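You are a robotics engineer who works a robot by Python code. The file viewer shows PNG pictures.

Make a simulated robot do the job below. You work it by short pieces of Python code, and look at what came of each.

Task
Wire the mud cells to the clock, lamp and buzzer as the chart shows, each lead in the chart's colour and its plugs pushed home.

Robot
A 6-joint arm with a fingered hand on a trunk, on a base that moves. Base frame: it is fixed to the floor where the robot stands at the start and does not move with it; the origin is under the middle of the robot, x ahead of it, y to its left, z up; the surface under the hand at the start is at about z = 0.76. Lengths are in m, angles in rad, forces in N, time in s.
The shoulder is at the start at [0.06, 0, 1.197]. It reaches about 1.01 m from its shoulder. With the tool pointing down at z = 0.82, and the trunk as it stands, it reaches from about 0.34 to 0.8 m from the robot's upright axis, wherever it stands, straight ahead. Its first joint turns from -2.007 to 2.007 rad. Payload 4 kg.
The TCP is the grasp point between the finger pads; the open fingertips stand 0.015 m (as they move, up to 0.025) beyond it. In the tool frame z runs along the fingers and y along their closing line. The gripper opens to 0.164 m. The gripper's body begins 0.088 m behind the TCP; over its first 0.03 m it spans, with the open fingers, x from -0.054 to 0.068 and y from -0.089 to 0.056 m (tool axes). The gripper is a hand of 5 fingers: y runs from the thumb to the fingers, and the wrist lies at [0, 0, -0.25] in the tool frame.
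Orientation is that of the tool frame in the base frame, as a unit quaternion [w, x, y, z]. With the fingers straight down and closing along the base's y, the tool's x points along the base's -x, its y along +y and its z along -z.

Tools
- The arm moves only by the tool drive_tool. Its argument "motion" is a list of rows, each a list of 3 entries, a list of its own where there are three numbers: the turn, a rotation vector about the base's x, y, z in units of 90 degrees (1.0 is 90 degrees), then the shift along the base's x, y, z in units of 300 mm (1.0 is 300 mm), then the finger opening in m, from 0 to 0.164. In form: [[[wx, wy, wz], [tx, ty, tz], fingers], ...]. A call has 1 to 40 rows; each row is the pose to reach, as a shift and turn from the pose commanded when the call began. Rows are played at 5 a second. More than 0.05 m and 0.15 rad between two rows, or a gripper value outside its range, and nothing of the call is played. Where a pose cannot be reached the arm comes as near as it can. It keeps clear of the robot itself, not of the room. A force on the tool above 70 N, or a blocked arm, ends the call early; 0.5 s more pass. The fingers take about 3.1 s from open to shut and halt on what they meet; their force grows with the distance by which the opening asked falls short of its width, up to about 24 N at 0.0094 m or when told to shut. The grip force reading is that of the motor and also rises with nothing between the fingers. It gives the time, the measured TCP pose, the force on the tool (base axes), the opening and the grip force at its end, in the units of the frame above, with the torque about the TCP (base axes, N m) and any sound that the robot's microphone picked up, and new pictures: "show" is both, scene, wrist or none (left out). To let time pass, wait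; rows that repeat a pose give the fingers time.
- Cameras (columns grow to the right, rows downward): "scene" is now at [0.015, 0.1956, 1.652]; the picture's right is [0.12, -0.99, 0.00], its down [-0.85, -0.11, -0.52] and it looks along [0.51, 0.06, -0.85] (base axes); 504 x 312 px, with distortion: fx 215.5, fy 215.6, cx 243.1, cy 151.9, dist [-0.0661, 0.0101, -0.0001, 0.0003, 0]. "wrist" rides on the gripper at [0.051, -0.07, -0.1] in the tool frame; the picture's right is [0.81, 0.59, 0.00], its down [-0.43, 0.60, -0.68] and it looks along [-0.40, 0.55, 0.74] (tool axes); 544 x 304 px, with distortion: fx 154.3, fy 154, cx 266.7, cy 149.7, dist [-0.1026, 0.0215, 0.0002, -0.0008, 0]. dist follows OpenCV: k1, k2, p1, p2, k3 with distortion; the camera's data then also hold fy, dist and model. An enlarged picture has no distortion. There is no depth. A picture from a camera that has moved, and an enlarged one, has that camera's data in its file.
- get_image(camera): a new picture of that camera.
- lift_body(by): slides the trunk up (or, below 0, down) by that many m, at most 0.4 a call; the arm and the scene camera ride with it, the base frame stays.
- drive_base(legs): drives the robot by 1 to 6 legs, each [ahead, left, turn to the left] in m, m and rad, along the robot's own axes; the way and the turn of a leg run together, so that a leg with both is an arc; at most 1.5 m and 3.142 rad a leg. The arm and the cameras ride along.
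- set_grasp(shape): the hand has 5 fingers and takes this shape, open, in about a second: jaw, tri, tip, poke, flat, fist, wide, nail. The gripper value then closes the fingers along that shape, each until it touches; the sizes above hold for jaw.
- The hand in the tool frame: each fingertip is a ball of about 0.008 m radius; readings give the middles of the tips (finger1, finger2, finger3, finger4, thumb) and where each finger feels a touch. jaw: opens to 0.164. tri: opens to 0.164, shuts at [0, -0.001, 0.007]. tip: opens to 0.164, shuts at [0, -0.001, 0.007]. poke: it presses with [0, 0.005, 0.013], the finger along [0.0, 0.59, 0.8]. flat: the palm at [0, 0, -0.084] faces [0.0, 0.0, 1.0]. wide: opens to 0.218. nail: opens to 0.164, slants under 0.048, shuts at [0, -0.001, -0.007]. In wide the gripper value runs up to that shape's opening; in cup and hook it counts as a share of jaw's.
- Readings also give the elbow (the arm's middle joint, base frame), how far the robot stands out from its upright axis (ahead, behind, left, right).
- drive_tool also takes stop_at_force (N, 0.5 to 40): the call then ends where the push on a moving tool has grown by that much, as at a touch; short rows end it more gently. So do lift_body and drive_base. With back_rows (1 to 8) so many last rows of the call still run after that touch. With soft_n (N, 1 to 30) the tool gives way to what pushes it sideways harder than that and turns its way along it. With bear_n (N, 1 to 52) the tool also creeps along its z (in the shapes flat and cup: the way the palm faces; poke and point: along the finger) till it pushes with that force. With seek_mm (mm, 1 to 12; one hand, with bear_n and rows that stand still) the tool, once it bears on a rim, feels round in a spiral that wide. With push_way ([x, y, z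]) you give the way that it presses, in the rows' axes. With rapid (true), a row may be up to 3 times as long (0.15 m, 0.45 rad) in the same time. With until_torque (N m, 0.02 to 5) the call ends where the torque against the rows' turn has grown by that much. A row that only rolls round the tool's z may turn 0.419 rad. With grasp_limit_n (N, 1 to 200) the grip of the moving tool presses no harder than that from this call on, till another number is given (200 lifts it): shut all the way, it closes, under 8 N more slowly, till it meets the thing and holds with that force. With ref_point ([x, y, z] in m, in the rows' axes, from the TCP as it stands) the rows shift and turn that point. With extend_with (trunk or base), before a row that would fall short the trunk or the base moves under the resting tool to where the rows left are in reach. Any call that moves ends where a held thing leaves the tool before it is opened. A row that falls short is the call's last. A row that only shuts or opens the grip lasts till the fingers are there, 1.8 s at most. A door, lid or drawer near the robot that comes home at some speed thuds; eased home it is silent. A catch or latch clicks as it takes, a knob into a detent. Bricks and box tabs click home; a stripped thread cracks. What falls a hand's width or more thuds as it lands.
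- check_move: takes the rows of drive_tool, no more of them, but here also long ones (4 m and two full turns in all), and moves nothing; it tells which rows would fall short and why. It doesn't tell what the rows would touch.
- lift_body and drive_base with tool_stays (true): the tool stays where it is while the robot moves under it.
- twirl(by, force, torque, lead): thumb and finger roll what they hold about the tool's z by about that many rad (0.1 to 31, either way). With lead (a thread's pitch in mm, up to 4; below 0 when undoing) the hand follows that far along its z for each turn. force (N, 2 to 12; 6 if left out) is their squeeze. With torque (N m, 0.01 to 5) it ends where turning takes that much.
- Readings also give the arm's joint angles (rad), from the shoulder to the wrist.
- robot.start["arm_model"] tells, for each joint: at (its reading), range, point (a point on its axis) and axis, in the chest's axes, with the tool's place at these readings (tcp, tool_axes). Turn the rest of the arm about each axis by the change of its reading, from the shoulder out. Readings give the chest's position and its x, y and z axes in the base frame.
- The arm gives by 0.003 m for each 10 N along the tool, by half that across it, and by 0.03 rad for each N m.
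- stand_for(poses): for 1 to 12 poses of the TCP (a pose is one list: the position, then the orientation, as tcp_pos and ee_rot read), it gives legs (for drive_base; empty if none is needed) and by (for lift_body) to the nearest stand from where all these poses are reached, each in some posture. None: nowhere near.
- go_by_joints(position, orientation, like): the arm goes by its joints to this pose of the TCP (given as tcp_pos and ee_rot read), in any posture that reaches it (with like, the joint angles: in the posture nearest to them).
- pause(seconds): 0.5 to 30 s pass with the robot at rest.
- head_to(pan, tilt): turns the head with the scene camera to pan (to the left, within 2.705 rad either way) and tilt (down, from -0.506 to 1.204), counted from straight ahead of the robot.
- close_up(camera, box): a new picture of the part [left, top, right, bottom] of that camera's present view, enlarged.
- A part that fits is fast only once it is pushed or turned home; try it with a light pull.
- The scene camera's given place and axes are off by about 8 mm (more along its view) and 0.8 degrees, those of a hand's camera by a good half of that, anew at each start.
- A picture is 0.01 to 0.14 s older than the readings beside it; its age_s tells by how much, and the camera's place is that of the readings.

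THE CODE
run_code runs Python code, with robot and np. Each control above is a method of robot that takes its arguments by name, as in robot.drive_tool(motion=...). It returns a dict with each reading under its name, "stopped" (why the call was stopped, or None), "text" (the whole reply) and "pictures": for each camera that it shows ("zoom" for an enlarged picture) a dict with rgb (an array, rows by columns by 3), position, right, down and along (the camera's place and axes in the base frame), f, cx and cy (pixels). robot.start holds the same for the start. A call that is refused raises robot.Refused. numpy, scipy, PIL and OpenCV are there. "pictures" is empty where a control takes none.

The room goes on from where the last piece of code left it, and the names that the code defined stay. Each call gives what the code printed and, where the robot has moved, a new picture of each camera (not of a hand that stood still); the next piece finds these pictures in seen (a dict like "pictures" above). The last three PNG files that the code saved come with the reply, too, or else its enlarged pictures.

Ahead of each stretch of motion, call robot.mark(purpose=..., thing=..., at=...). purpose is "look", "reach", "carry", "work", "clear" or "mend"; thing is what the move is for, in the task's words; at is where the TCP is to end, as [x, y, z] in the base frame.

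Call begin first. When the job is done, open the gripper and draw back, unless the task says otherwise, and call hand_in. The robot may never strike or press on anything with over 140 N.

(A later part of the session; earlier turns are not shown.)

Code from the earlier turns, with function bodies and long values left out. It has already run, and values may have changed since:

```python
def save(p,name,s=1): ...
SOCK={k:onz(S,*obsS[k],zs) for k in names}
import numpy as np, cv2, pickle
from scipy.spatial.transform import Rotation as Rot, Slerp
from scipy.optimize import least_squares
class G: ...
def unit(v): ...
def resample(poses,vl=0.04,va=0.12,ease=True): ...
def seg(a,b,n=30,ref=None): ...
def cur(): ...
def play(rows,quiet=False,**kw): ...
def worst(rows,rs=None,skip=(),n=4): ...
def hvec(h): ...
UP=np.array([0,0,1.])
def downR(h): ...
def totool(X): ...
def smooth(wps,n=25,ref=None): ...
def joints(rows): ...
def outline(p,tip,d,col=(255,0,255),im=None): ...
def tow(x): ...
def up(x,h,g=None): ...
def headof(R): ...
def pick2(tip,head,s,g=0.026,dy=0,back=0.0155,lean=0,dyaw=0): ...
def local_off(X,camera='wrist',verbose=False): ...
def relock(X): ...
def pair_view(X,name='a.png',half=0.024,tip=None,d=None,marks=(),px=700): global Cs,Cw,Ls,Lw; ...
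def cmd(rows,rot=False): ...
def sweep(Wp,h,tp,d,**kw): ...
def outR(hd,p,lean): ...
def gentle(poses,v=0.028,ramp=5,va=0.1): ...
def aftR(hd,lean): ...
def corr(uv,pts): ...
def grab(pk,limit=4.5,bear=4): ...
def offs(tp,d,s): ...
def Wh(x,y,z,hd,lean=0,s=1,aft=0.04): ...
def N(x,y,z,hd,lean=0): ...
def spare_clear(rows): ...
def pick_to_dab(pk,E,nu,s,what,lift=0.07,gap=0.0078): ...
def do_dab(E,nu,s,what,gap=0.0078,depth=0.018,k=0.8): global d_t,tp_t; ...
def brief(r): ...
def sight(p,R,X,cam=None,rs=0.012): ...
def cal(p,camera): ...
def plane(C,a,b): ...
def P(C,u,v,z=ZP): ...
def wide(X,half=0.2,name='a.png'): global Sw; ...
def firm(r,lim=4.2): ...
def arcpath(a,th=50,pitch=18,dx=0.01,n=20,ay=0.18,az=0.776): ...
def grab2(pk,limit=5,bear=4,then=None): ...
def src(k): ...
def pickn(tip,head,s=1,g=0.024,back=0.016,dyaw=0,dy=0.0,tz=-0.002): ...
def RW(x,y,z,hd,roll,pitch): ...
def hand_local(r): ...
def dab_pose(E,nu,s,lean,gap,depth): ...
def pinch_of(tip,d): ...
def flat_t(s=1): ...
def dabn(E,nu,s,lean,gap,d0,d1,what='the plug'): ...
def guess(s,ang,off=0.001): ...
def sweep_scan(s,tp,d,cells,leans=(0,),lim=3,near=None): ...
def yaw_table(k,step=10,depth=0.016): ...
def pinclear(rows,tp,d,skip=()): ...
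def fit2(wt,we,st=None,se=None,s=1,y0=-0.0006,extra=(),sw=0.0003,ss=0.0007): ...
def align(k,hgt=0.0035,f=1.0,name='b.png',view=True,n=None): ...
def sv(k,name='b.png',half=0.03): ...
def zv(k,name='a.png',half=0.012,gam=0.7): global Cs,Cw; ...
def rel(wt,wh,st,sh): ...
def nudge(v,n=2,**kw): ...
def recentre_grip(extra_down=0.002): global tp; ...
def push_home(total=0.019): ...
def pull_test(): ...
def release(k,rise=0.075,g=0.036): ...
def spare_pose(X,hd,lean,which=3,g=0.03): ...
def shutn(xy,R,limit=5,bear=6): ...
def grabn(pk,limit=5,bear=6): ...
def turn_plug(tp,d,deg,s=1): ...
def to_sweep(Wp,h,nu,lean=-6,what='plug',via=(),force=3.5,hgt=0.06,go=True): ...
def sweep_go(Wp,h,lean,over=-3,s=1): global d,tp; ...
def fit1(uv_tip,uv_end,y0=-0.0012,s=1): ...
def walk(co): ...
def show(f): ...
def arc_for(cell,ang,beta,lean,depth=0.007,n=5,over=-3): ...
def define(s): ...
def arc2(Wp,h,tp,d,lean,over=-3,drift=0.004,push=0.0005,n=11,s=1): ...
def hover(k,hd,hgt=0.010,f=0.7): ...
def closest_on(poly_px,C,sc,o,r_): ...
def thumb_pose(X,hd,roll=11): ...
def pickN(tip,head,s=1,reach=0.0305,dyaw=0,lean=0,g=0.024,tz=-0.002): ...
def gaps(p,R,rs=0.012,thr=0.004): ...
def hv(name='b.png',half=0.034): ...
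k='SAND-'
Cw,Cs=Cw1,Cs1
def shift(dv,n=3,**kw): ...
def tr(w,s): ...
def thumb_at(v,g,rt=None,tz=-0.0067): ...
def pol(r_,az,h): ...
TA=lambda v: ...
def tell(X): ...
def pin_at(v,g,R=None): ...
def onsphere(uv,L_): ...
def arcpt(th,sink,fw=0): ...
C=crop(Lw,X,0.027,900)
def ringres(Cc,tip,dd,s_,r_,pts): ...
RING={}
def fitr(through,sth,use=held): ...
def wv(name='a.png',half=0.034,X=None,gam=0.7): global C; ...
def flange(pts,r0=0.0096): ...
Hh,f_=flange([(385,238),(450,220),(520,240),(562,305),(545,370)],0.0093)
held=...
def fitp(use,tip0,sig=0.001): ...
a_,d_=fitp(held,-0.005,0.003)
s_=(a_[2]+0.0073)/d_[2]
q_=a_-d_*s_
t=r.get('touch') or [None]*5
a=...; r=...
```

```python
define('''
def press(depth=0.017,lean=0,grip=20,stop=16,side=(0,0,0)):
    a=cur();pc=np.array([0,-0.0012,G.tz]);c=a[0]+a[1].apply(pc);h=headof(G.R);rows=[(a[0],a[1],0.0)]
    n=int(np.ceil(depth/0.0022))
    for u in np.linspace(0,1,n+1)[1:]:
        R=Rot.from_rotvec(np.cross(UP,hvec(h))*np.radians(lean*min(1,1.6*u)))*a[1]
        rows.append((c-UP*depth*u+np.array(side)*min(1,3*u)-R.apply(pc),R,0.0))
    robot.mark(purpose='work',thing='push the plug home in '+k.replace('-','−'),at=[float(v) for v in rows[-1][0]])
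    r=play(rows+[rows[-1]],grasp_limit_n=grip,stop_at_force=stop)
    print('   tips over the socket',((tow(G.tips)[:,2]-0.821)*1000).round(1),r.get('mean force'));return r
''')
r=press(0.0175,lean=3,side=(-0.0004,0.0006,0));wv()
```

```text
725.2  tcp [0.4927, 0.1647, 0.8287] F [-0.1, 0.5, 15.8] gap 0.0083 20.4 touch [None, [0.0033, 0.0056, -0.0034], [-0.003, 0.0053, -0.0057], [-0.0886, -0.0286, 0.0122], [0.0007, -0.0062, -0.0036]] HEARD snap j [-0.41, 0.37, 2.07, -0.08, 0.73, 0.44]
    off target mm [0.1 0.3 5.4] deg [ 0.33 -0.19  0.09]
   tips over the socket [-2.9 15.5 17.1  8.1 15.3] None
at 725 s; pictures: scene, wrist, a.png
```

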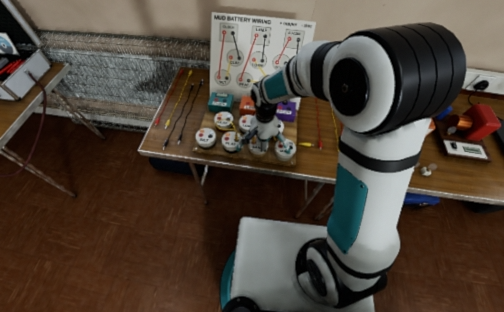

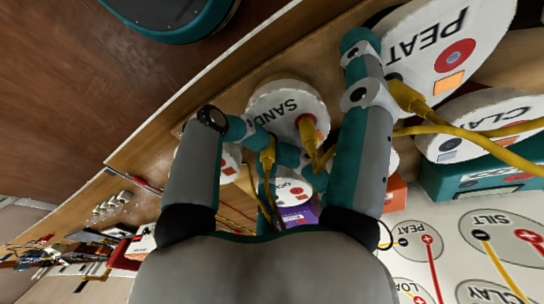

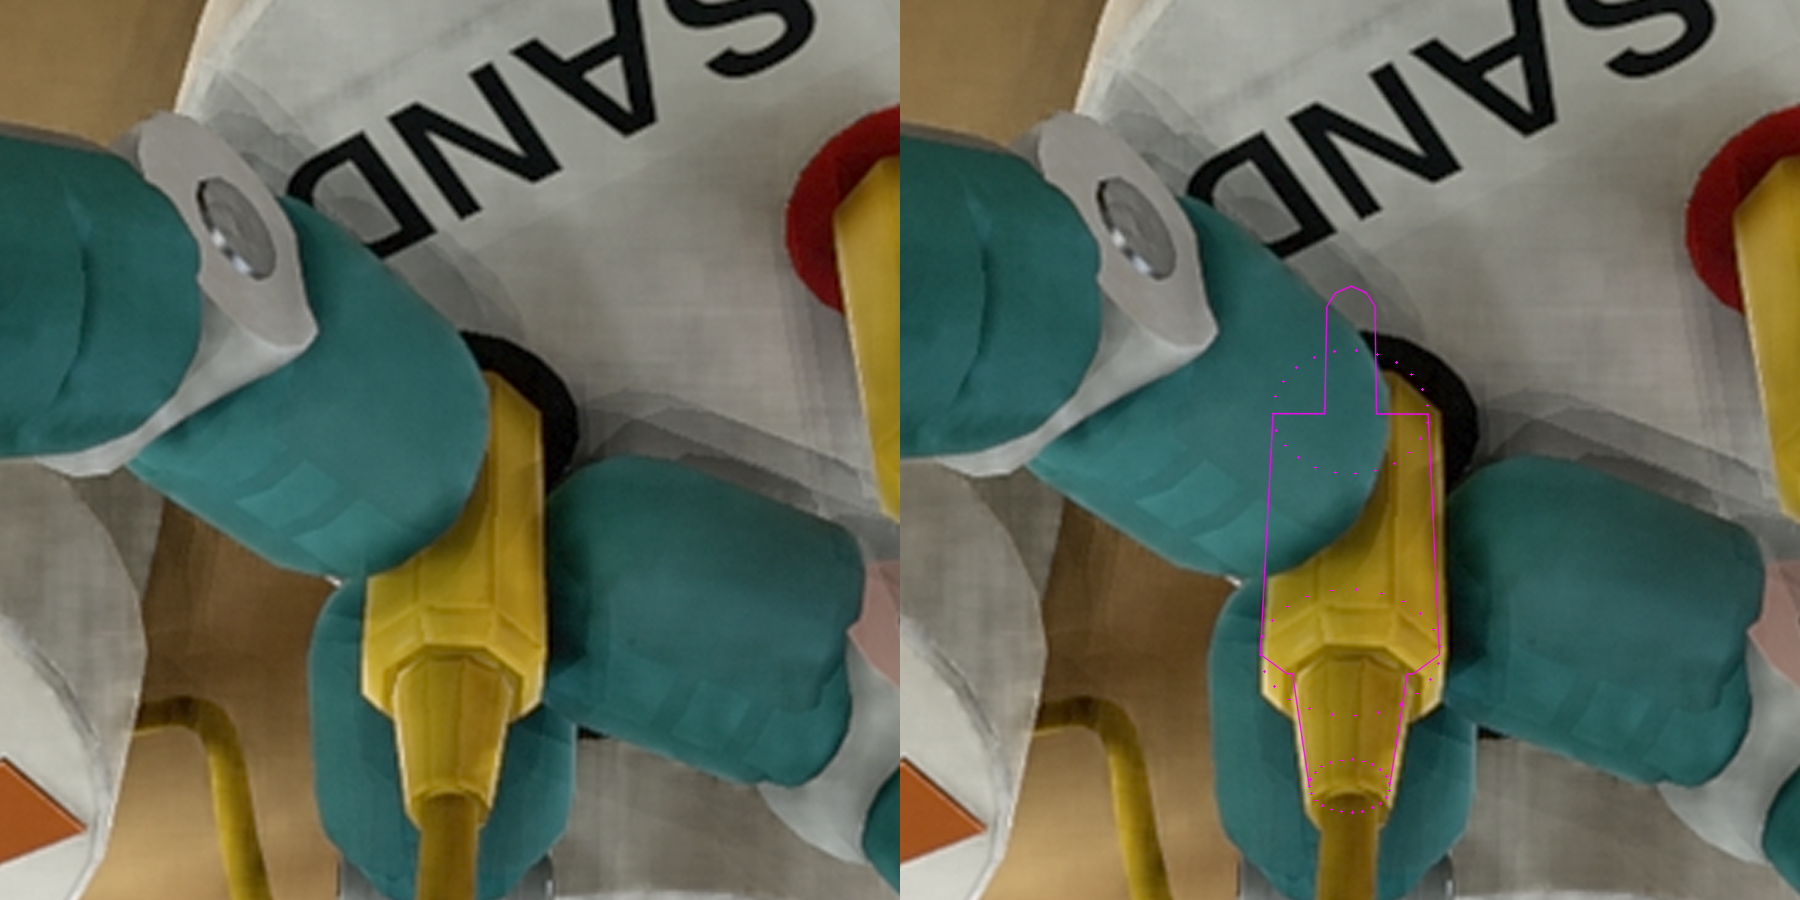

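```python
define('''
def pull2(target=3.0):
    a=cur();F=G.r['force'][2];h=F*0.00033+0.0012
    robot.mark(purpose='work',thing='light pull on the plug in '+k.replace('-','−'),at=[float(v) for v in a[0]+UP*h])
    r=play([up(a,h*0.5),up(a,h),up(a,h),up(a,h),up(a,h)],quiet=True);f=r['mean force'][2];print('   up',round(h*1000,1),'Fz',f)
    for i in range(2):
        if f<-target*0.6: break
        a=cur();h=min(0.002,(f+target)*0.00045)
        r=play([up(a,h)]*4,quiet=True);f=r['mean force'][2];print('   up',round(h*1000,1),'Fz',f,r.get('heard'))
    return f
''')
f=pull2()
if f<-1.7:
    a=cur();g=0.036
    robot.mark(purpose='clear',thing='plug in SAND −',at=[float(v) for v in a[0]+UP*0.1])
    R=downR(headof(G.R));b=(a[0]+UP*0.095+np.array([0,-0.012,0]),R,g)
    rows=[(a[0]-UP*0.001,a[1],0.0),(a[0]-UP*0.001,a[1],0.026)]+resample(smooth([(a[0],a[1],0.026),(a[0]+UP*0.03,a[1],0.034),b]),vl=0.025)
    r=play(rows,grasp_limit_n=200);G.done.append(k)
    wide((0.56,0.1,0.80),0.2,'a.png')
```

```text
up 6.4 Fz 1.17
   up 1.9 Fz -0.08 None
   up 1.3 Fz -0.24 None
at 728 s; pictures: scene, wrist
```

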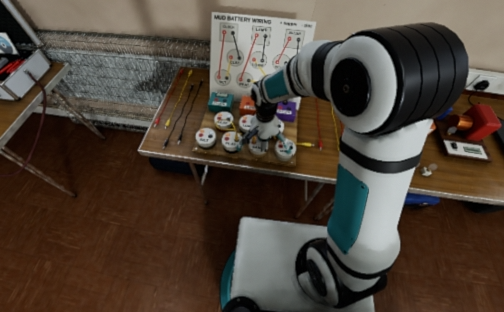

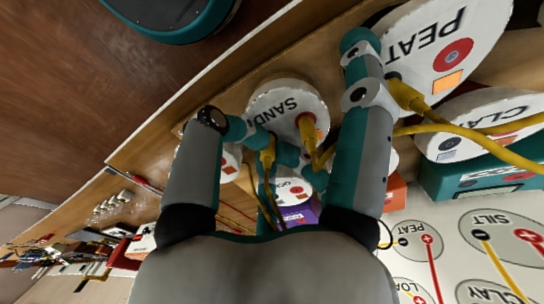

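```python
print(G.r['text']);wv()
```

```text
clock: 728.1
tcp_pos: [0.4921, 0.1636, 0.8302]
ee_rot: [0.019, 0.694, 0.719, -0.022]
force: [-3.1, 0.0, 1.0]
mean force: [-2.33, 0.26, -0.24]
torque: [0.05, 0.0, 0.01]
finger_gap: 0.0069
finger_force: 20.3
shape: nail
fingertips: [[0.0903, -0.0287, 0.0055], [0.0069, 0.0101, -0.0088], [-0.0068, 0.0084, -0.009], [-0.0884, -0.0288, 0.0046], [0.0004, -0.0104, -0.0068]]
touch: [-, [0.003, 0.0057, -0.0061], [-0.0035, 0.005, -0.0071], -, [0.001, -0.0056, -0.0049]]
joint angles: [-0.414, 0.361, 0.0, 2.066, -0.075, 0.742, 0.436]
elbow: [0.2229, 0.0594, 1.3599]
joints allow a turn about the tool's z of: [2.443, -3.316]
trunk travel left (down, up): [-0.573, 0.417]
robot x, y, heading: [0.0149, -0.0058, 0.001]
stands out: [0.539, 0.314, 0.308, 0.308]
chest position: [0.017, -0.0035, 1.0432]
chest axes: [[1.0, -0.0001, -0.0012], [0.0001, 1.0, -0.0016], [0.0012, 0.0016, 1.0]]
head pan, tilt: [0.126, 1.025]
at 728 s; pictures: a.png
```

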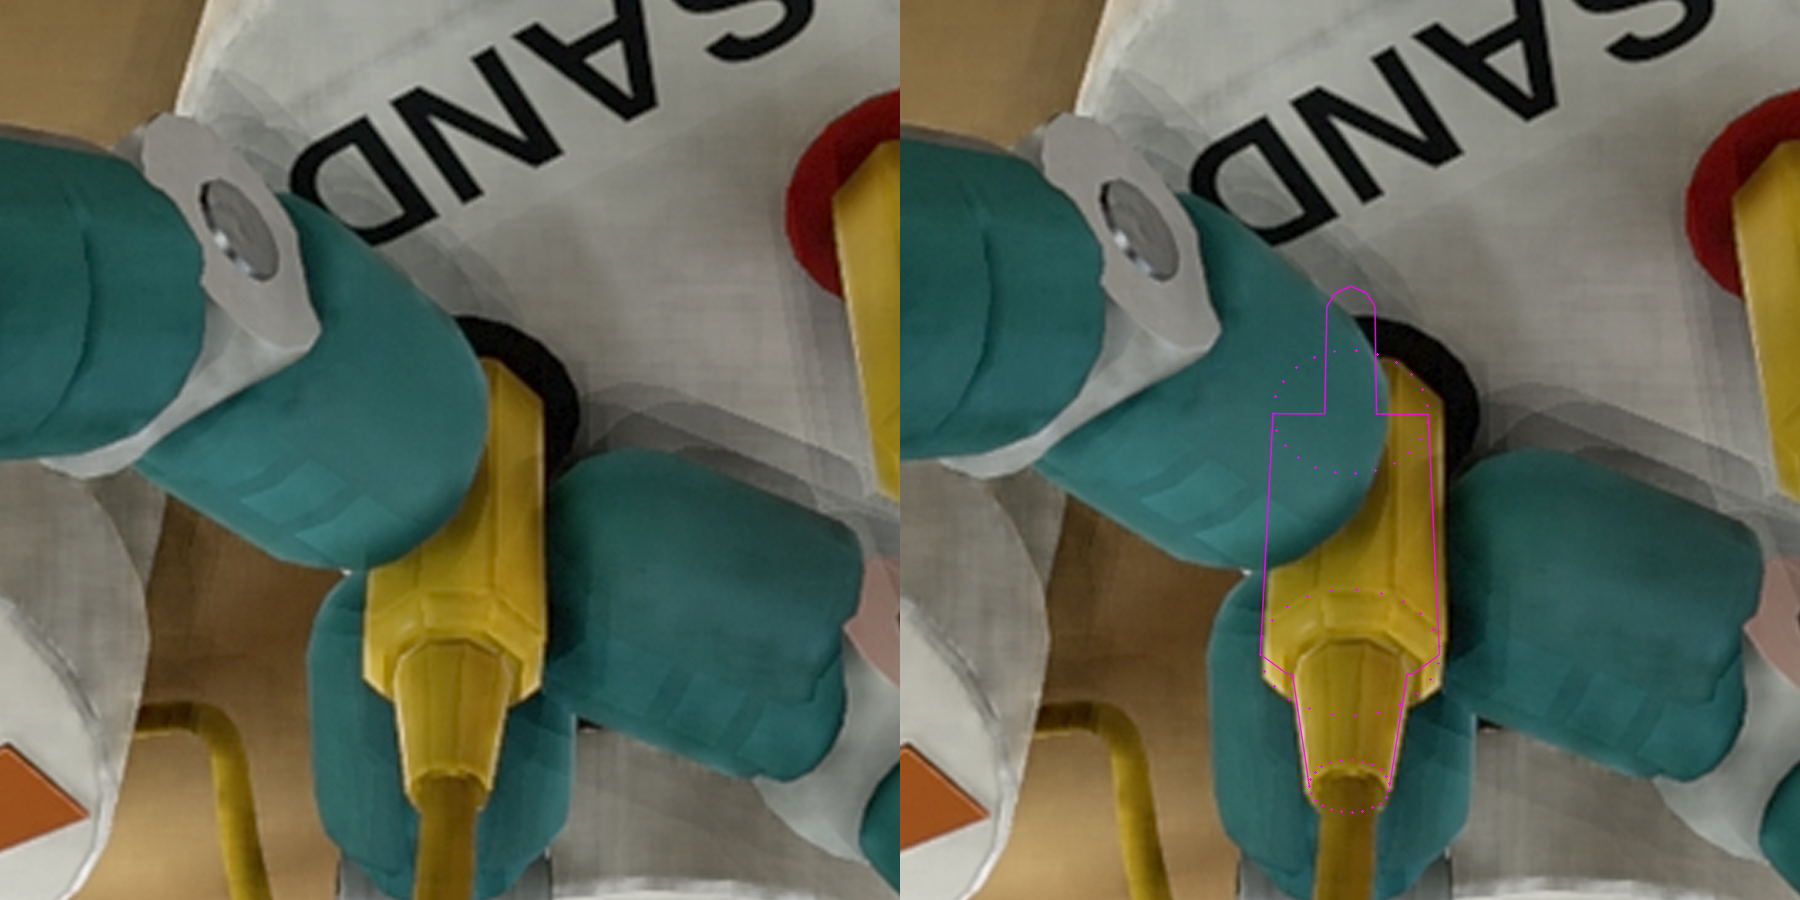

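```python
a=cur();r=play([up(a,0.0015)]*4);print(r['mean force']);wv()
```

```text
729.0  tcp [0.4925, 0.1649, 0.8315] F [-1.5, 0.2, -0.9] gap 0.0066 19.9 touch [None, [0.0033, 0.0057, -0.006], [-0.0036, 0.0044, -0.007], None, [0.0009, -0.0062, -0.0051]]  j [-0.41, 0.36, 2.06, -0.08, 0.74, 0.44]
    off target mm [-0.1  0.5 -2.9] deg [ 0.33 -0.03  0.01]
[-2.08, -0.19, -1.63]
at 729 s; pictures: scene, wrist, a.png
```

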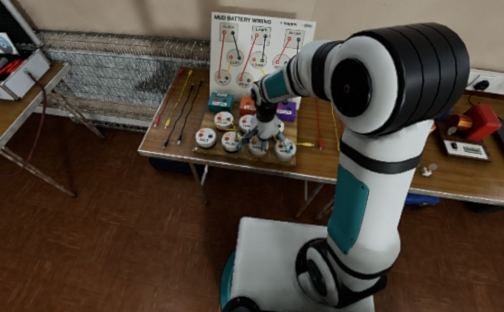

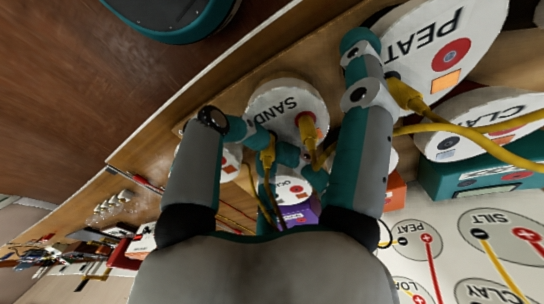

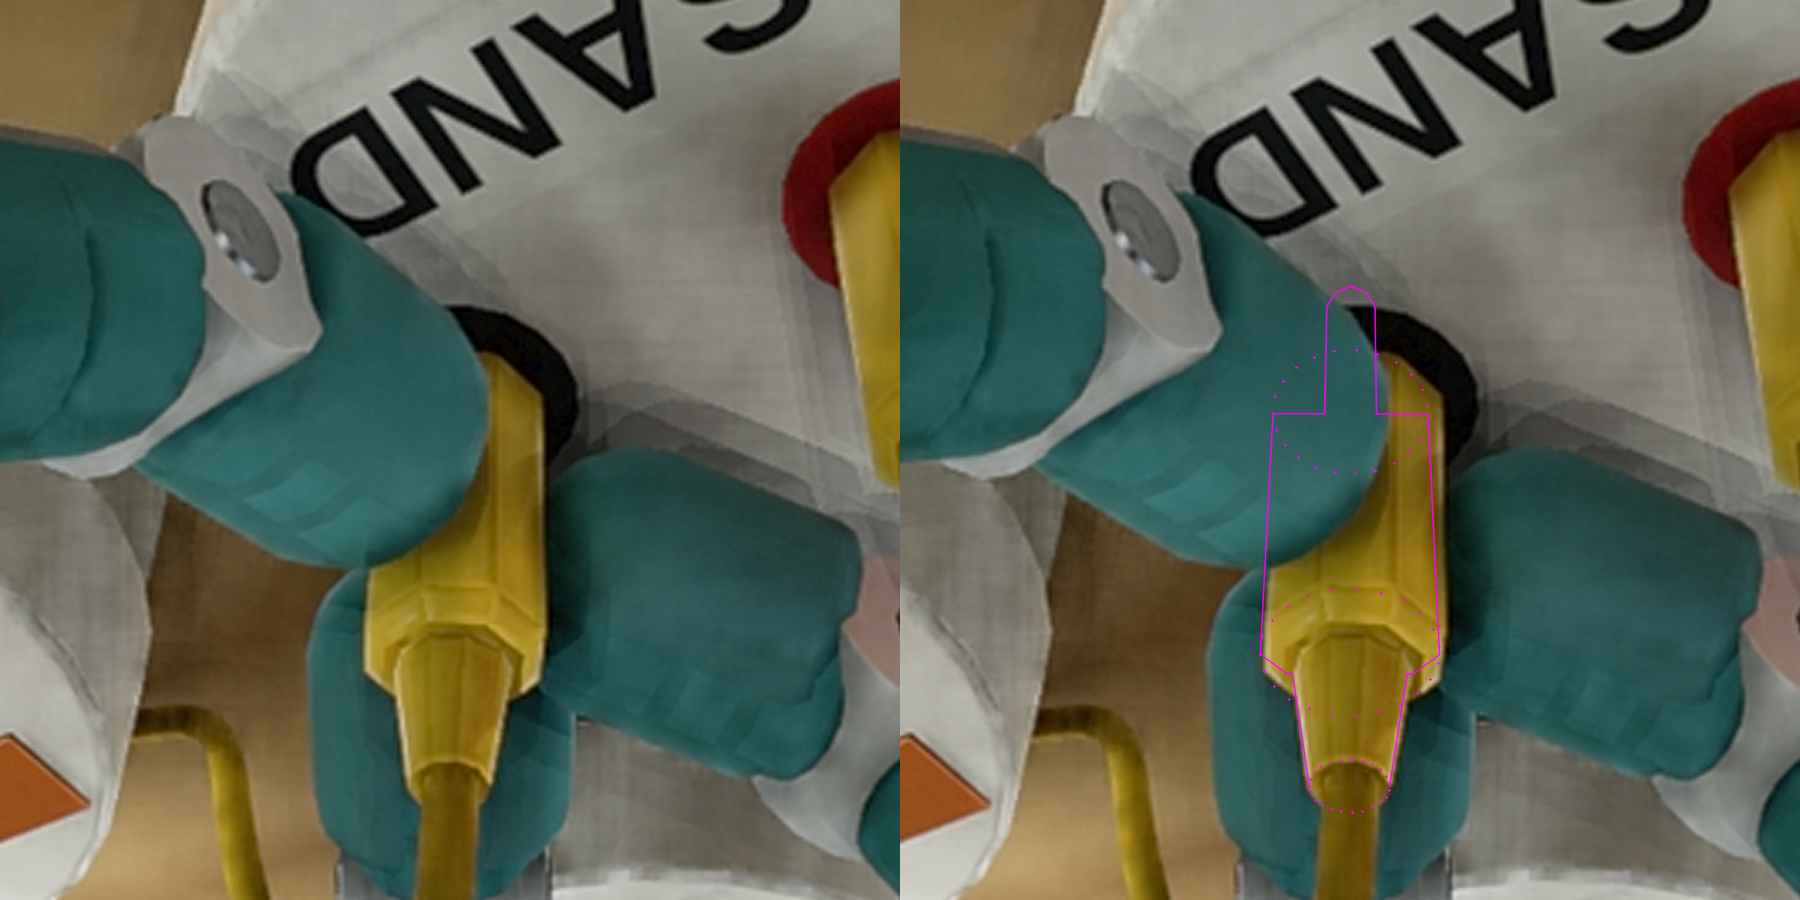

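```python
a=cur()
robot.mark(purpose='work',thing='push the plug home in SAND −',at=[float(v) for v in a[0]-UP*0.008])
r=play([(a[0]-UP*z+np.array([-0.0008,0,0]),a[1],0.0) for z in (0.003,0.006,0.008,0.008,0.008)]);print(r.get('mean force'));wv()
```

```text
730.1  tcp [0.4922, 0.1647, 0.8303] F [-2.3, -1.2, 8.1] gap 0.0071 20.2 touch [None, [0.0033, 0.006, -0.005], [-0.0026, 0.005, -0.0053], None, [0.0012, -0.0064, -0.0044]]  j [-0.41, 0.36, 2.07, -0.08, 0.74, 0.44]
    off target mm [0.4 0.3 3.9] deg [ 0.25 -0.11  0.09]
[-1.92, -1.6, 9.13]
at 730 s; pictures: scene, wrist, a.png
```

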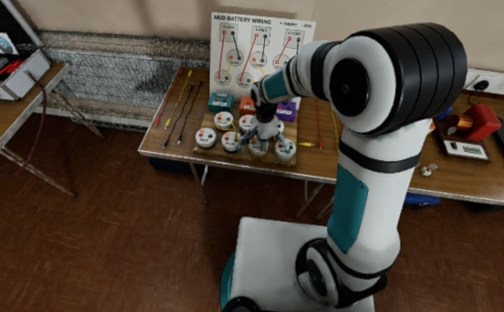

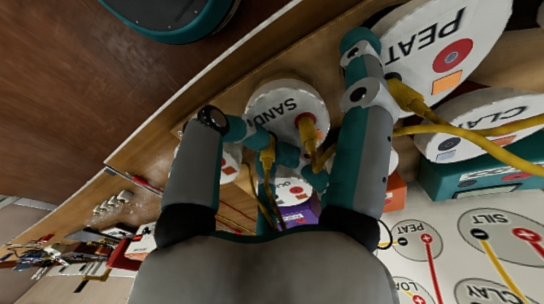

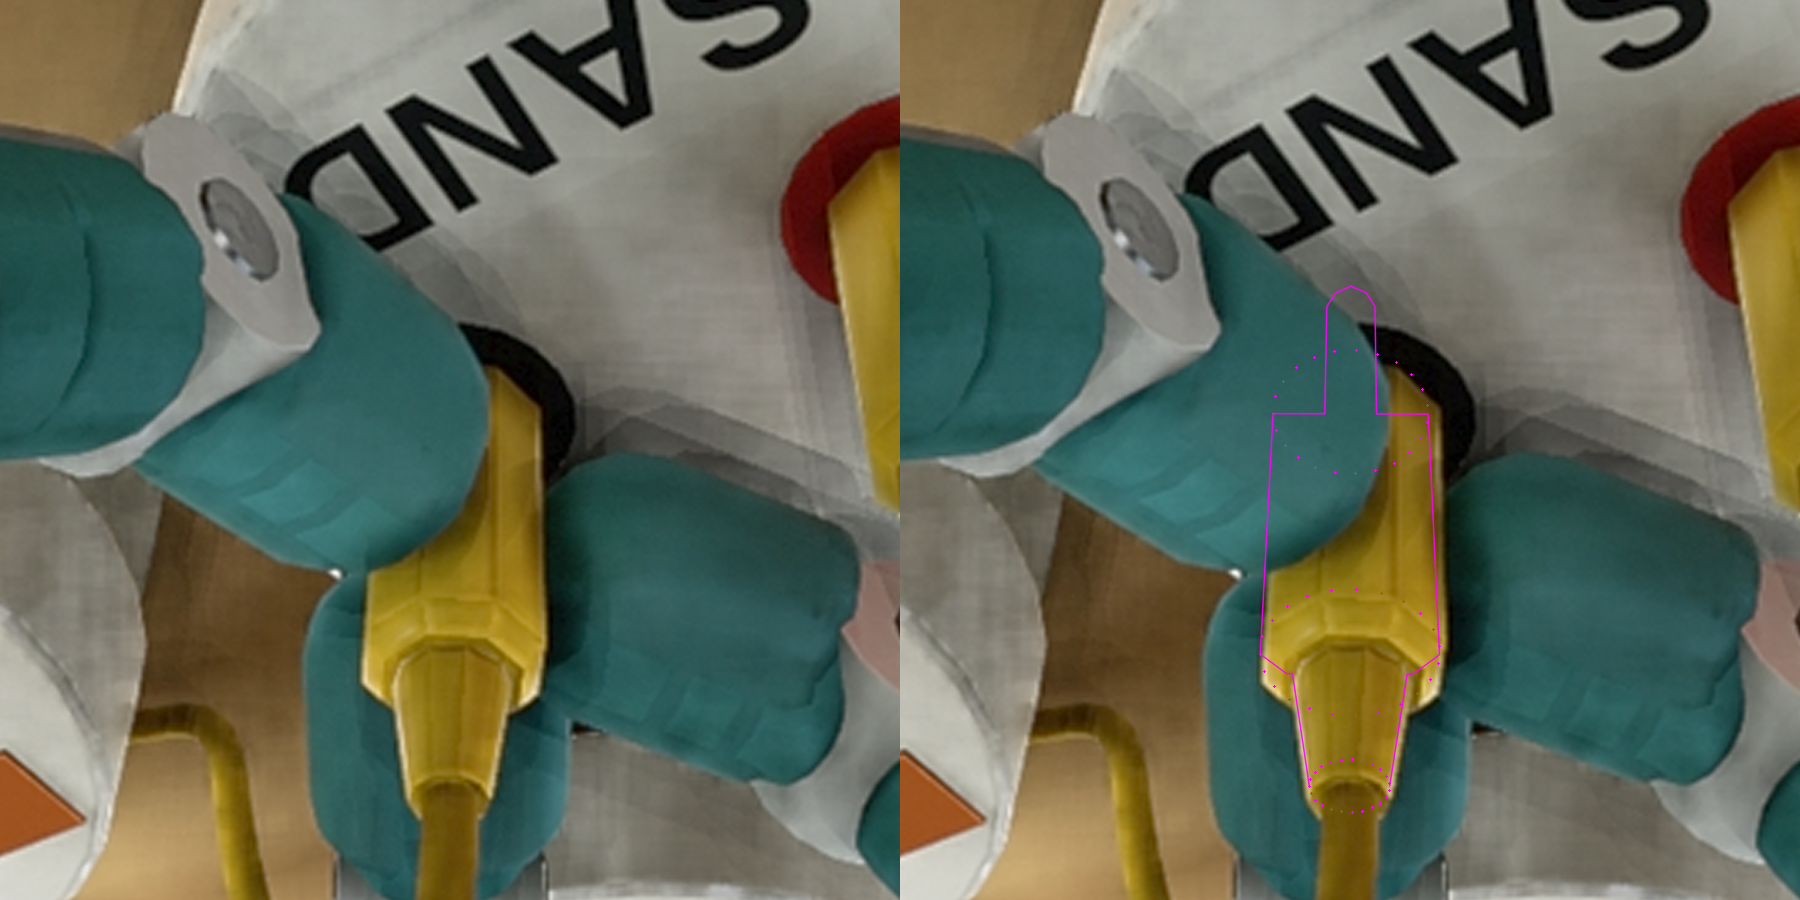

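```python
define('''
def letgo(to=(0,0,0.095),g=0.036,hd=None):
    a=cur();F=max(0,G.r['force'][2]);a=(a[0]+UP*F*0.0004,a[1],0.0)
    b=(a[0]+np.array(to,float),downR(headof(G.R) if hd is None else hd),g)
    robot.mark(purpose='clear',thing='plug in '+k.replace('-','−'),at=[float(v) for v in b[0]])
    rows=[a,(a[0],a[1],0.026)]+resample(smooth([(a[0],a[1],0.026),(a[0]+UP*0.05,a[1],g),b]),vl=0.025)
    r=play(rows,grasp_limit_n=200)
    if k not in G.done: G.done.append(k)
    return r
''')
r=letgo(to=(-0.005,-0.03,0.115))
wide((0.56,0.08,0.80),0.2,'a.png')
```

```text
732.9  tcp [0.4874, 0.1354, 0.9455] F [-0.7, -0.5, -0.5] gap 0.0361 0.1 touch None  j [-0.32, 0.11, 2.06, 0.0, 0.97, 0.29]
    off target mm [0.6 1.  0.9] deg [ 0.08 -0.08  0.24]
at 733 s; pictures: scene, wrist, a.png
```

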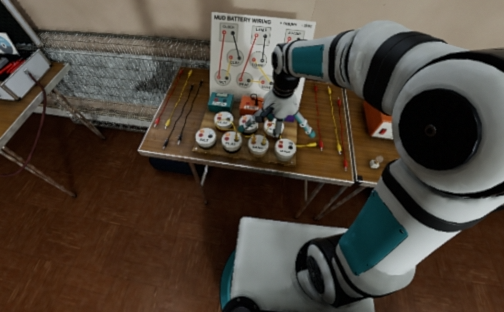

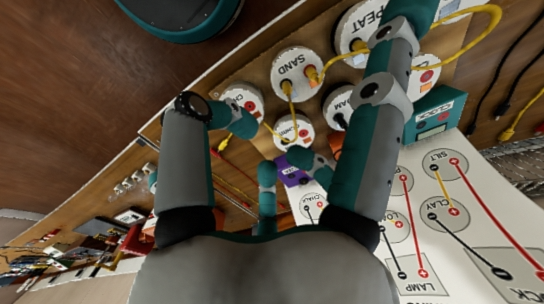

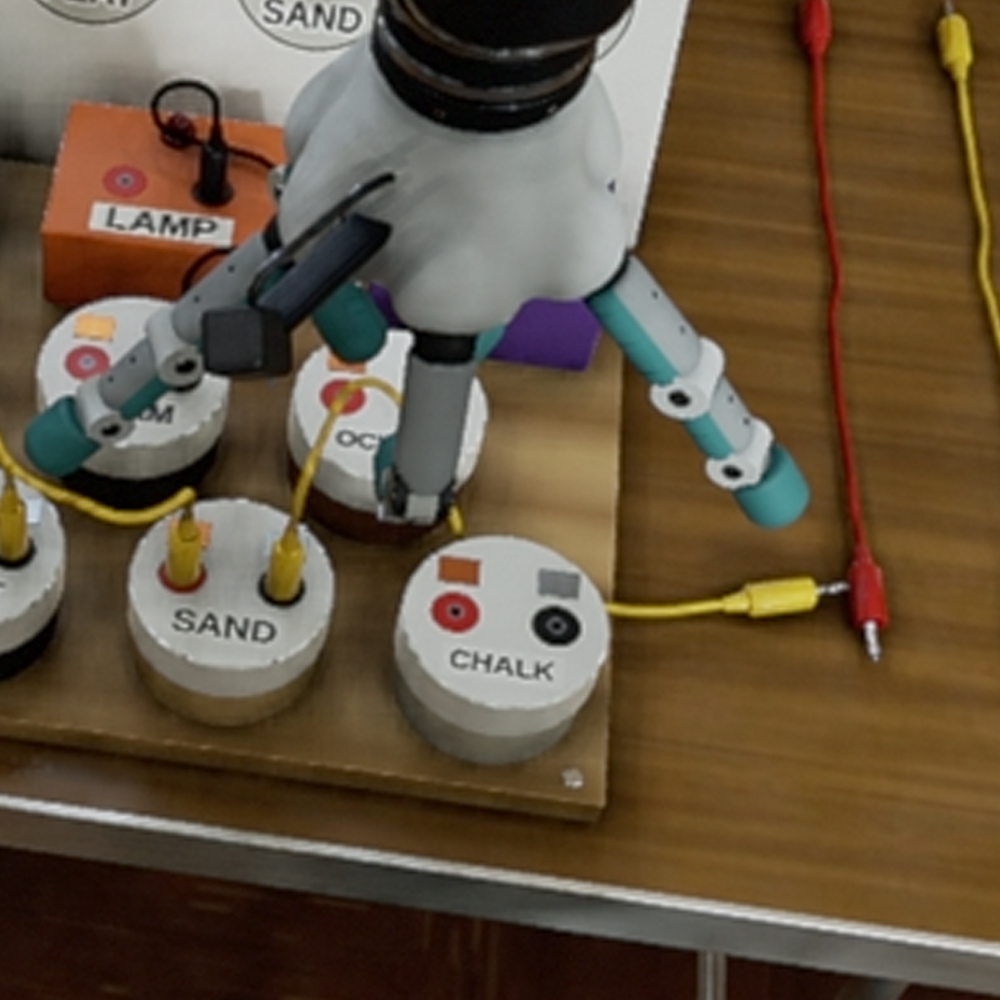

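```python
relock(np.array([0.52,0.05,0.82]))
pair_view(np.array([0.552,-0.035,0.767]),'b.png',half=0.05)
define('''
def hole_scan2(k,s,hps=range(-180,180,10),ang=44,lean=13,L=0.0315,cam=None,need=-2):
    """by the plug's heading: room for the hand from the slanted start to the pushed-home end; the head camera's sight of the hole; j7"""
    G.spare='in';H=SOCK[k];pc=np.array([0,-0.001,G.tz]);o=[]
    for hp in hps:
        P_=[]
        for th,ln,dz in ((ang+lean,lean,-0.001),(72,lean*0.55,-0.003),(89,0,-0.003)):
            R=leanR(hp,s,ln);th=np.radians(th)
            P_.append((H+UP*dz+L*(-np.cos(th)*hvec(hp)+np.sin(th)*UP)-R.apply(pc),R,0))
        R=leanR(hp,s,0);end=(H+UP*0.016-R.apply(pc),R,0)
        w=handclear(P_,0.012,None);w2=handclear([end],0.012,None)
        sg=sight(P_[0][0]+UP*0.004,P_[0][1],H+UP*0.003,cam=cam)[0]
        if w[0]>need and (w2[0]>need or w2[0]>-5 and 'plug' not in w2[1]): o.append('%d: %.0f(%s,%s) end %.0f(%s,%s) see %d'%(hp,w[0],w[1][:10],w[2],w2[0],w2[1][:10],w2[2],sg))
    print(k,'s',s,'lean',lean);print('   '+'\\n   '.join(o))
''')
hole_scan2('LOAM+',1);hole_scan2('LOAM+',-1)
```

```text
ow [ 0.2 -0.   0. ] os [-0.8 -0.1  0. ]
LOAM+ s 1 lean 13
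   -140: 7(SAND,spare0) end 2(SAND,spare0) see 12
   -130: 0(OCHRE,spare0) end -0(OCHRE,spare0) see 6
   -90: 5(OCHRE,spare0) end -2(CLAY,spare3) see -6
   -80: 9(LAMP,spare0) end -2(CLAY,spare3) see -8
   100: 0(CLAY,spare0) end -2(OCHRE,spare3) see 2
   110: -1(PEAT,spare0) end -2(OCHRE,spare3) see 11
LOAM+ s -1 lean 13
   -100: 8(SAND,spare3) end -2(CLAY,spare0) see 13
   -90: -0(OCHRE,spare3) end -2(OCHRE,spare3) see 4
   -50: 6(OCHRE,spare3) end -2(PEAT,spare0) see -5
   -40: 5(plug PEAT-,spare0) end -2(PEAT,spare0) see -7
   60: 1(plug LOAM-,tip4) end -2(CLOCK,spare3) see -4
   70: 1(CLOCK,spare3) end -2(OCHRE,spare0) see -5
at 733 s; pictures: b.png
```

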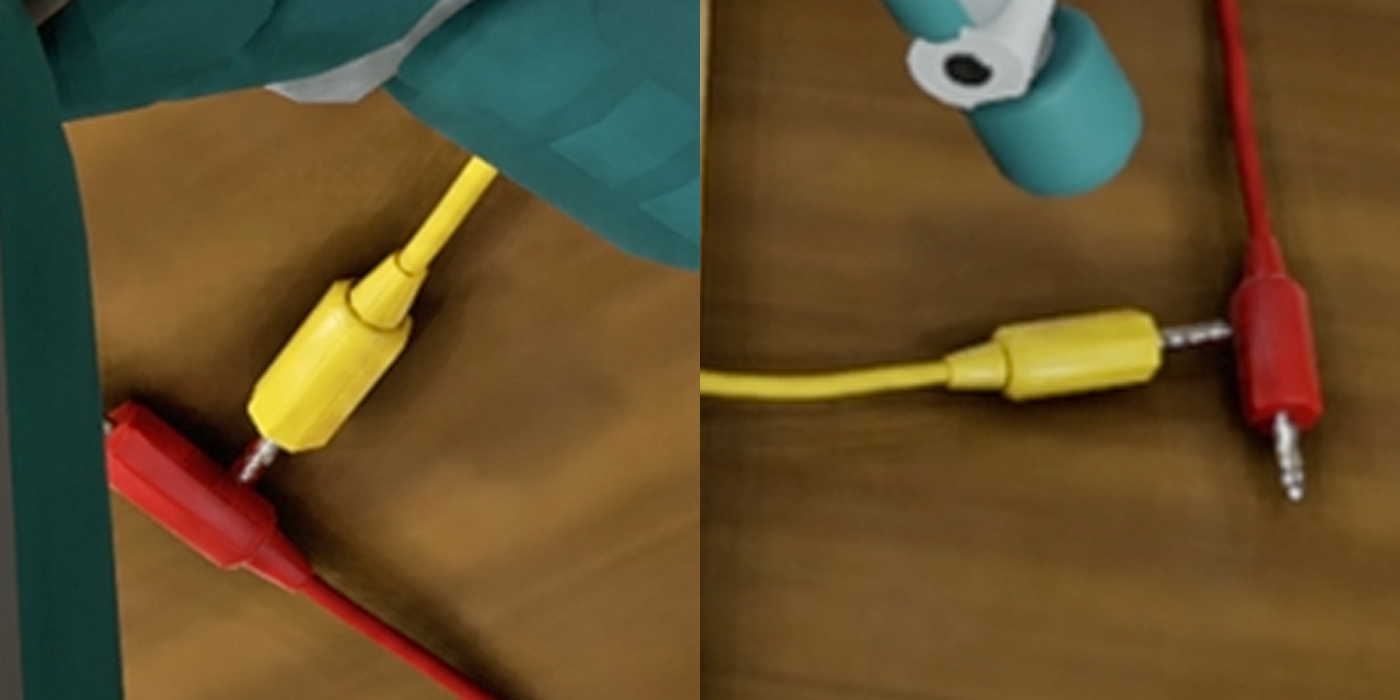

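```python
Tt,Th=lying((243,481),(413,262),(1232,328),(947,372))
print('R2',P(Cs,1296-700,500),P(Cs,1262-700,238))
def two_pose(pa,pb,hd=None,z=0.7700,ia=4,ib=1):
    """thumb's ball at pa and a finger's ball at pb (xy)"""
    v=np.array(pb[:2])-pa[:2];L_=np.linalg.norm(v);r_=L_/1.902
    hd=np.degrees(np.arctan2(v[1],v[0]))+90+(-18 if ib==1 else 18)
    R=downR(hd);g=2*(r_-0.0075)
    return (np.r_[pa[:2],z]-R.apply([0,-r_,-0.0072]),R,g),hd,r_
u=hvec(Th);n=hvec(Th-90)   # n: the thumb's side (toward the robot)
pa=Tt-u*0.0205+n*0.0185;pb=Tt-u*0.0535-n*0.0145
ps,hd_,r_=two_pose(pa,pb);print(Th,pa,pb,hd_,r_,ps[2])
G.spare='out';print(gaps(ps[0],ps[1],rs=r_+0.001,thr=0.012))
for t in (np.array([0.1115,-0.036,-0.01]),np.array([-0.1115,-0.036,-0.01]),np.array([-r_*0.588,r_*0.809,-0.007])): print((ps[0]+ps[1].apply(t)).round(4))
```

```text
{'wt': [0.5618, -0.0671, 0.7664], 'we': [0.5457, -0.0168, 0.7664], 'st': [0.5614, -0.0678, 0.7664], 'se': [0.5453, -0.0167, 0.7664]}
tip [ 0.5622 -0.0683  0.7664] head -72.2 length 0.0529
R2 [ 0.5257 -0.0766  0.7667] [ 0.5819 -0.0744  0.7667]
-72.19762585567811 [ 0.5383 -0.0544  0.7664] [ 0.5596 -0.0129  0.7664] 134.80237414432176 0.024536828369249326 0.03407365673849865
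table/spare0 3.8,table/fin1 7.3,table/tip1 1.6,table/fin2 7.3,table/tip2 1.6,table/spare3 3.8,table/fin4 7.3,table/tip4 1.6,board/spare0 8.0,board/fin1 11.5
[0.4516 0.0166 0.7728]
[ 0.6088 -0.1416  0.7728]
[ 0.58   -0.0334  0.7698]
at 733 s; pictures: none, as the robot has not moved
```

```python
def leanat(p,lean,pc=None):
    """the pose leaned about the fingertips' middle; lean>0 dips the tool's +x"""
    pc=np.array([0,0,G.tz]) if pc is None else pc
    R=Rot.from_rotvec(np.cross(UP,hvec(headof(p[1])))*np.radians(lean))*p[1]
    return (p[0]+p[1].apply(pc)-R.apply(pc),R,p[2])
ps=leanat(two_pose(pa,pb,z=0.7708)[0],1.0)
a=cur()
pp=resample(smooth([a,(np.array([0.525,0.03,0.935]),downR(120),ps[2]),up(ps,0.085),up(ps,0.045),up(ps,0.016)]),vl=0.03,va=0.12)
G.spare='out';j=joints(pp);print(len(pp),j,worst(pp,rs=0.025))
robot.mark(purpose='reach',thing='yellow lead: second plug, to turn it clear of the board',at=[float(v) for v in ps[0]])
r=play(pp)
def tv(X,name='b.png',half=0.05,marks=()):
    pair_view(np.array(X,float),name,half=half,marks=[np.r_[t[:2],0.7664] for t in tow(G.tips)[[1,2,4]]]+list(marks))
tv(Tt-u*0.03);print(tow(G.tips).round(4))
```

```text
12 {'err': 0.0, 'step': [0.06, 0.06, 0.01, 0.0, 0.06, 0.17], 'j6': (np.float64(0.62), np.float64(0.97)), 'j7': (np.float64(-0.83), np.float64(0.22)), 'end': [0.06, 0.52, 1.99, -0.02, 0.62, -0.83]} [(12.9, 'board', 'spare0', 11), (18.2, 'table', 'tip1', 11), (25.9, 'CHALK', 'spare0', 10), (56.7, 'OCHRE', 'fin1', 11)]
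735.8  tcp [0.5558, -0.0376, 0.7802] F [0.0, -0.4, -0.2] gap 0.0345 0.0 touch None  j [0.06, 0.51, 2.0, -0.01, 0.62, -0.84]
    off target mm [-0.  -0.4  0.6] deg [0.08 0.1  0.28]
[[ 0.4518  0.0153  0.7872]
 [ 0.5594 -0.013   0.7874]
 [ 0.58   -0.0335  0.7882]
 [ 0.6087 -0.1411  0.7911]
 [ 0.5376 -0.0559  0.7884]]
at 736 s; pictures: scene, wrist, b.png
```

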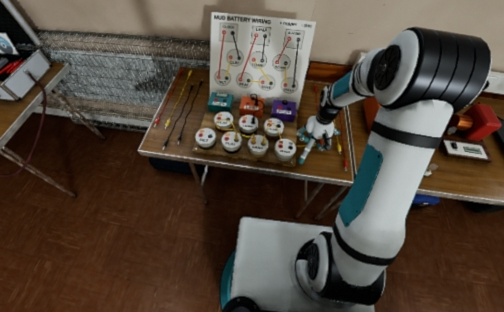

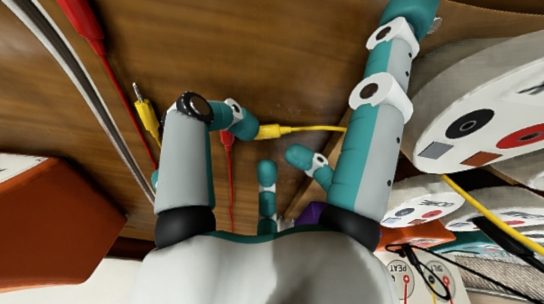

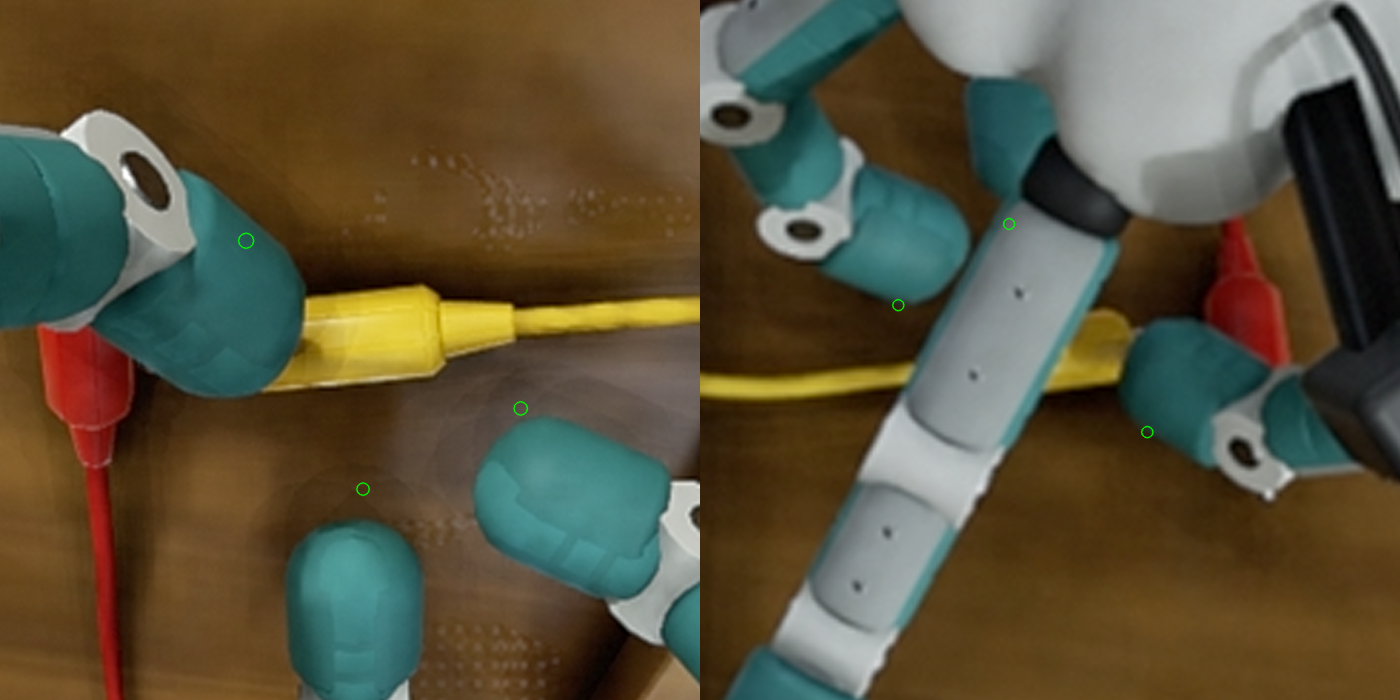

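```python
def couple(ph,pin,lat=(0.014,0.0105),s=(0.021,0.054)):
    u=hvec(ph);n=hvec(ph-90);t=np.r_[pin,0]+u*0.030
    p,hd_,r_=two_pose(t-u*s[0]+n*lat[0],t-u*s[1]-n*lat[1],z=0.7706);return leanat(p,1.0),hd_,r_
W=[cur(),up(ps,0.007),ps]
for f in (0,0.33,0.66,1):
    p,hd_,r_=couple(-72+43*f,np.array([0.553,-0.0397])*(1-f)+np.array([0.551,-0.036])*f);print(hd_,r_,p[2]);W.append((p[0],p[1],0.029))
pp=[W[1],W[2]]+resample(smooth(W[2:]),vl=0.01,va=0.1)
j=joints(pp);print(len(pp),j,worst(pp,rs=0.023))
robot.mark(purpose='work',thing='turn the yellow plug clear of the board',at=[float(v) for v in pp[-1][0]])
r=play(pp,stop_at_force=4);print(tow(G.tips).round(4))
tv((0.553,-0.036,0.767))
```

```text
143.4089117326007 0.02160908865148484 0.02821817730296968
157.59891173260073 0.02160908865148483 0.02821817730296966
171.78891173260067 0.021609088651484833 0.028218177302969667
186.4089117326006 0.021609088651484813 0.028218177302969626
13 {'err': 0.0, 'step': [0.01, 0.02, 0.0, 0.01, 0.02, 0.1], 'j6': (np.float64(0.57), np.float64(0.6)), 'j7': (np.float64(-1.74), np.float64(-0.82)), 'end': [0.06, 0.54, 2.01, 0.01, 0.57, -1.74]} [(2.0, 'table', 'tip1', 3), (8.0, 'board', 'spare0', 1), (17.9, 'CHALK', 'fin1', 9), (49.1, 'BUZZER', 'fin2', 7)]
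739.1  tcp [0.5484, -0.0313, 0.7633] F [-0.5, -0.6, -0.4] gap 0.0264 0.6 touch None  j [0.06, 0.53, 2.02, 0.01, 0.58, -1.75]
    off target mm [-1.4 -0.2 -0.1] deg [-0.07  0.19  0.13]
[[ 0.4422 -0.0797  0.7705]
 [ 0.5356 -0.0165  0.7712]
 [ 0.5582 -0.0139  0.771 ]
 [ 0.6616 -0.0534  0.7738]
 [ 0.5508 -0.052   0.7711]]
at 739 s; pictures: scene, wrist, b.png
```

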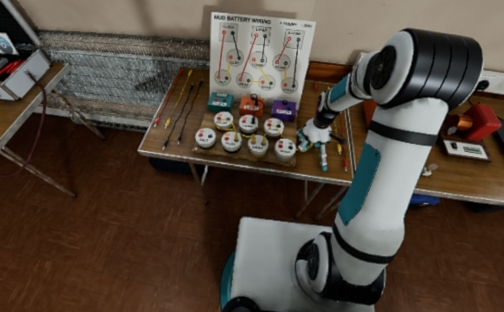

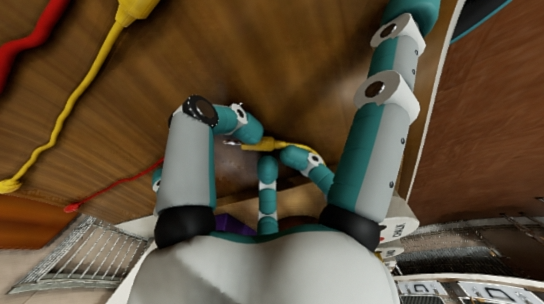

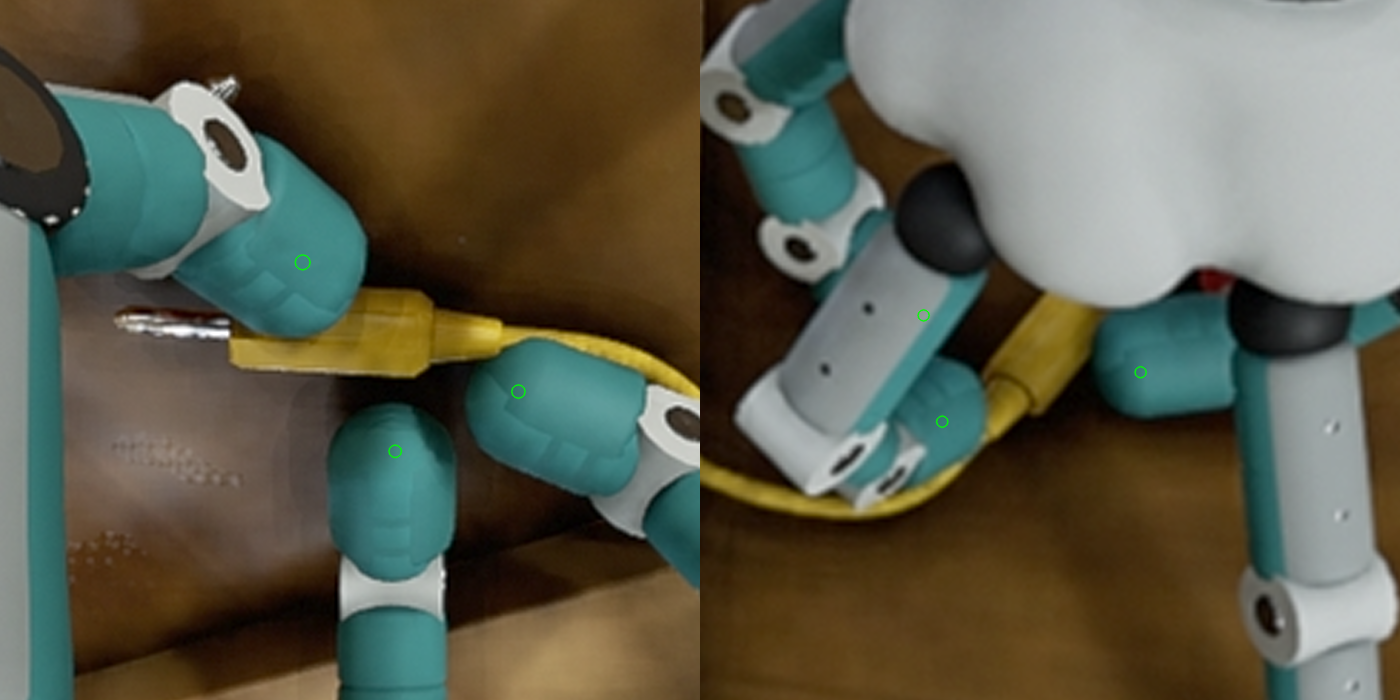

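```python
Tt,Th=lying((113,320),(503,337))
G.spare='out'
for dy in (0,8,14):
    pk=pickN(Tt,Th,s=-1,reach=0.0315,dyaw=dy,g=0.024,tz=G.tz);print(dy,headof(pk[1]),pk[0].round(4),gaps(pk[0],pk[1],rs=0.02,thr=0.012))
print(G.tips)
```

```text
{'wt': [0.5795, -0.0565, 0.7664], 'we': [0.5331, -0.0272, 0.7664]}
tip [ 0.5797 -0.0566  0.7664] head -32.3 length 0.0549
0 147.73651198133345 [ 0.5537 -0.0388  0.7612] table/spare0 2.2,table/fin1 5.1,table/tip1 0.0,table/fin2 5.1,table/tip2 0.0,table/spare3 2.2,table/fin4 5.1,table/tip4 0.0
8 155.73651198133345 [ 0.5535 -0.0387  0.7612] table/spare0 2.2,table/fin1 5.1,table/tip1 0.0,table/fin2 5.1,table/tip2 0.0,table/spare3 2.2,table/fin4 5.1,table/tip4 0.0
14 161.73651198133345 [ 0.5534 -0.0386  0.7612] table/spare0 2.2,table/fin1 5.1,table/tip1 0.0,table/fin2 5.1,table/tip2 0.0,table/spare3 2.2,table/fin4 5.1,table/tip4 0.0
[[ 0.1109 -0.036  -0.0087]
 [ 0.0109  0.0162 -0.0081]
 [-0.0118  0.0162 -0.0075]
 [-0.1101 -0.0349 -0.0089]
 [-0.0001 -0.0208 -0.0078]]
at 739 s; pictures: none, as the robot has not moved
```

```python
pk=pickN(Tt,Th,s=-1,reach=0.0315,dyaw=-5,g=0.029,tz=G.tz);pk=leanat(up(pk,0.0025),0.5)
pp=resample(seg(cur(),pk),vl=0.01,va=0.13)
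robot.mark(purpose='reach',thing='yellow lead: second plug',at=[float(v) for v in pk[0]])
r=play(pp,stop_at_force=4);print(tow(G.tips).round(4))
tv((0.553,-0.038,0.767))
```

```text
740.6 STOP stopped in row 5: the held thing left the tool; the commanded pose is  tcp [0.5515, -0.0343, 0.7641] F [0.2, 0.1, 0.5] gap 0.0285 0.1 touch None  j [0.06, 0.54, 2.0, -0.0, 0.59, -1.44]
    off target mm [-2.3  4.6  0.4] deg [-0.16  0.1  26.71]
[[ 0.435  -0.0494  0.774 ]
 [ 0.5425 -0.0146  0.7712]
 [ 0.5668 -0.0189  0.7711]
 [ 0.6562 -0.091   0.7762]
 [ 0.5477 -0.0567  0.7718]]
at 741 s; pictures: scene, wrist, b.png
```

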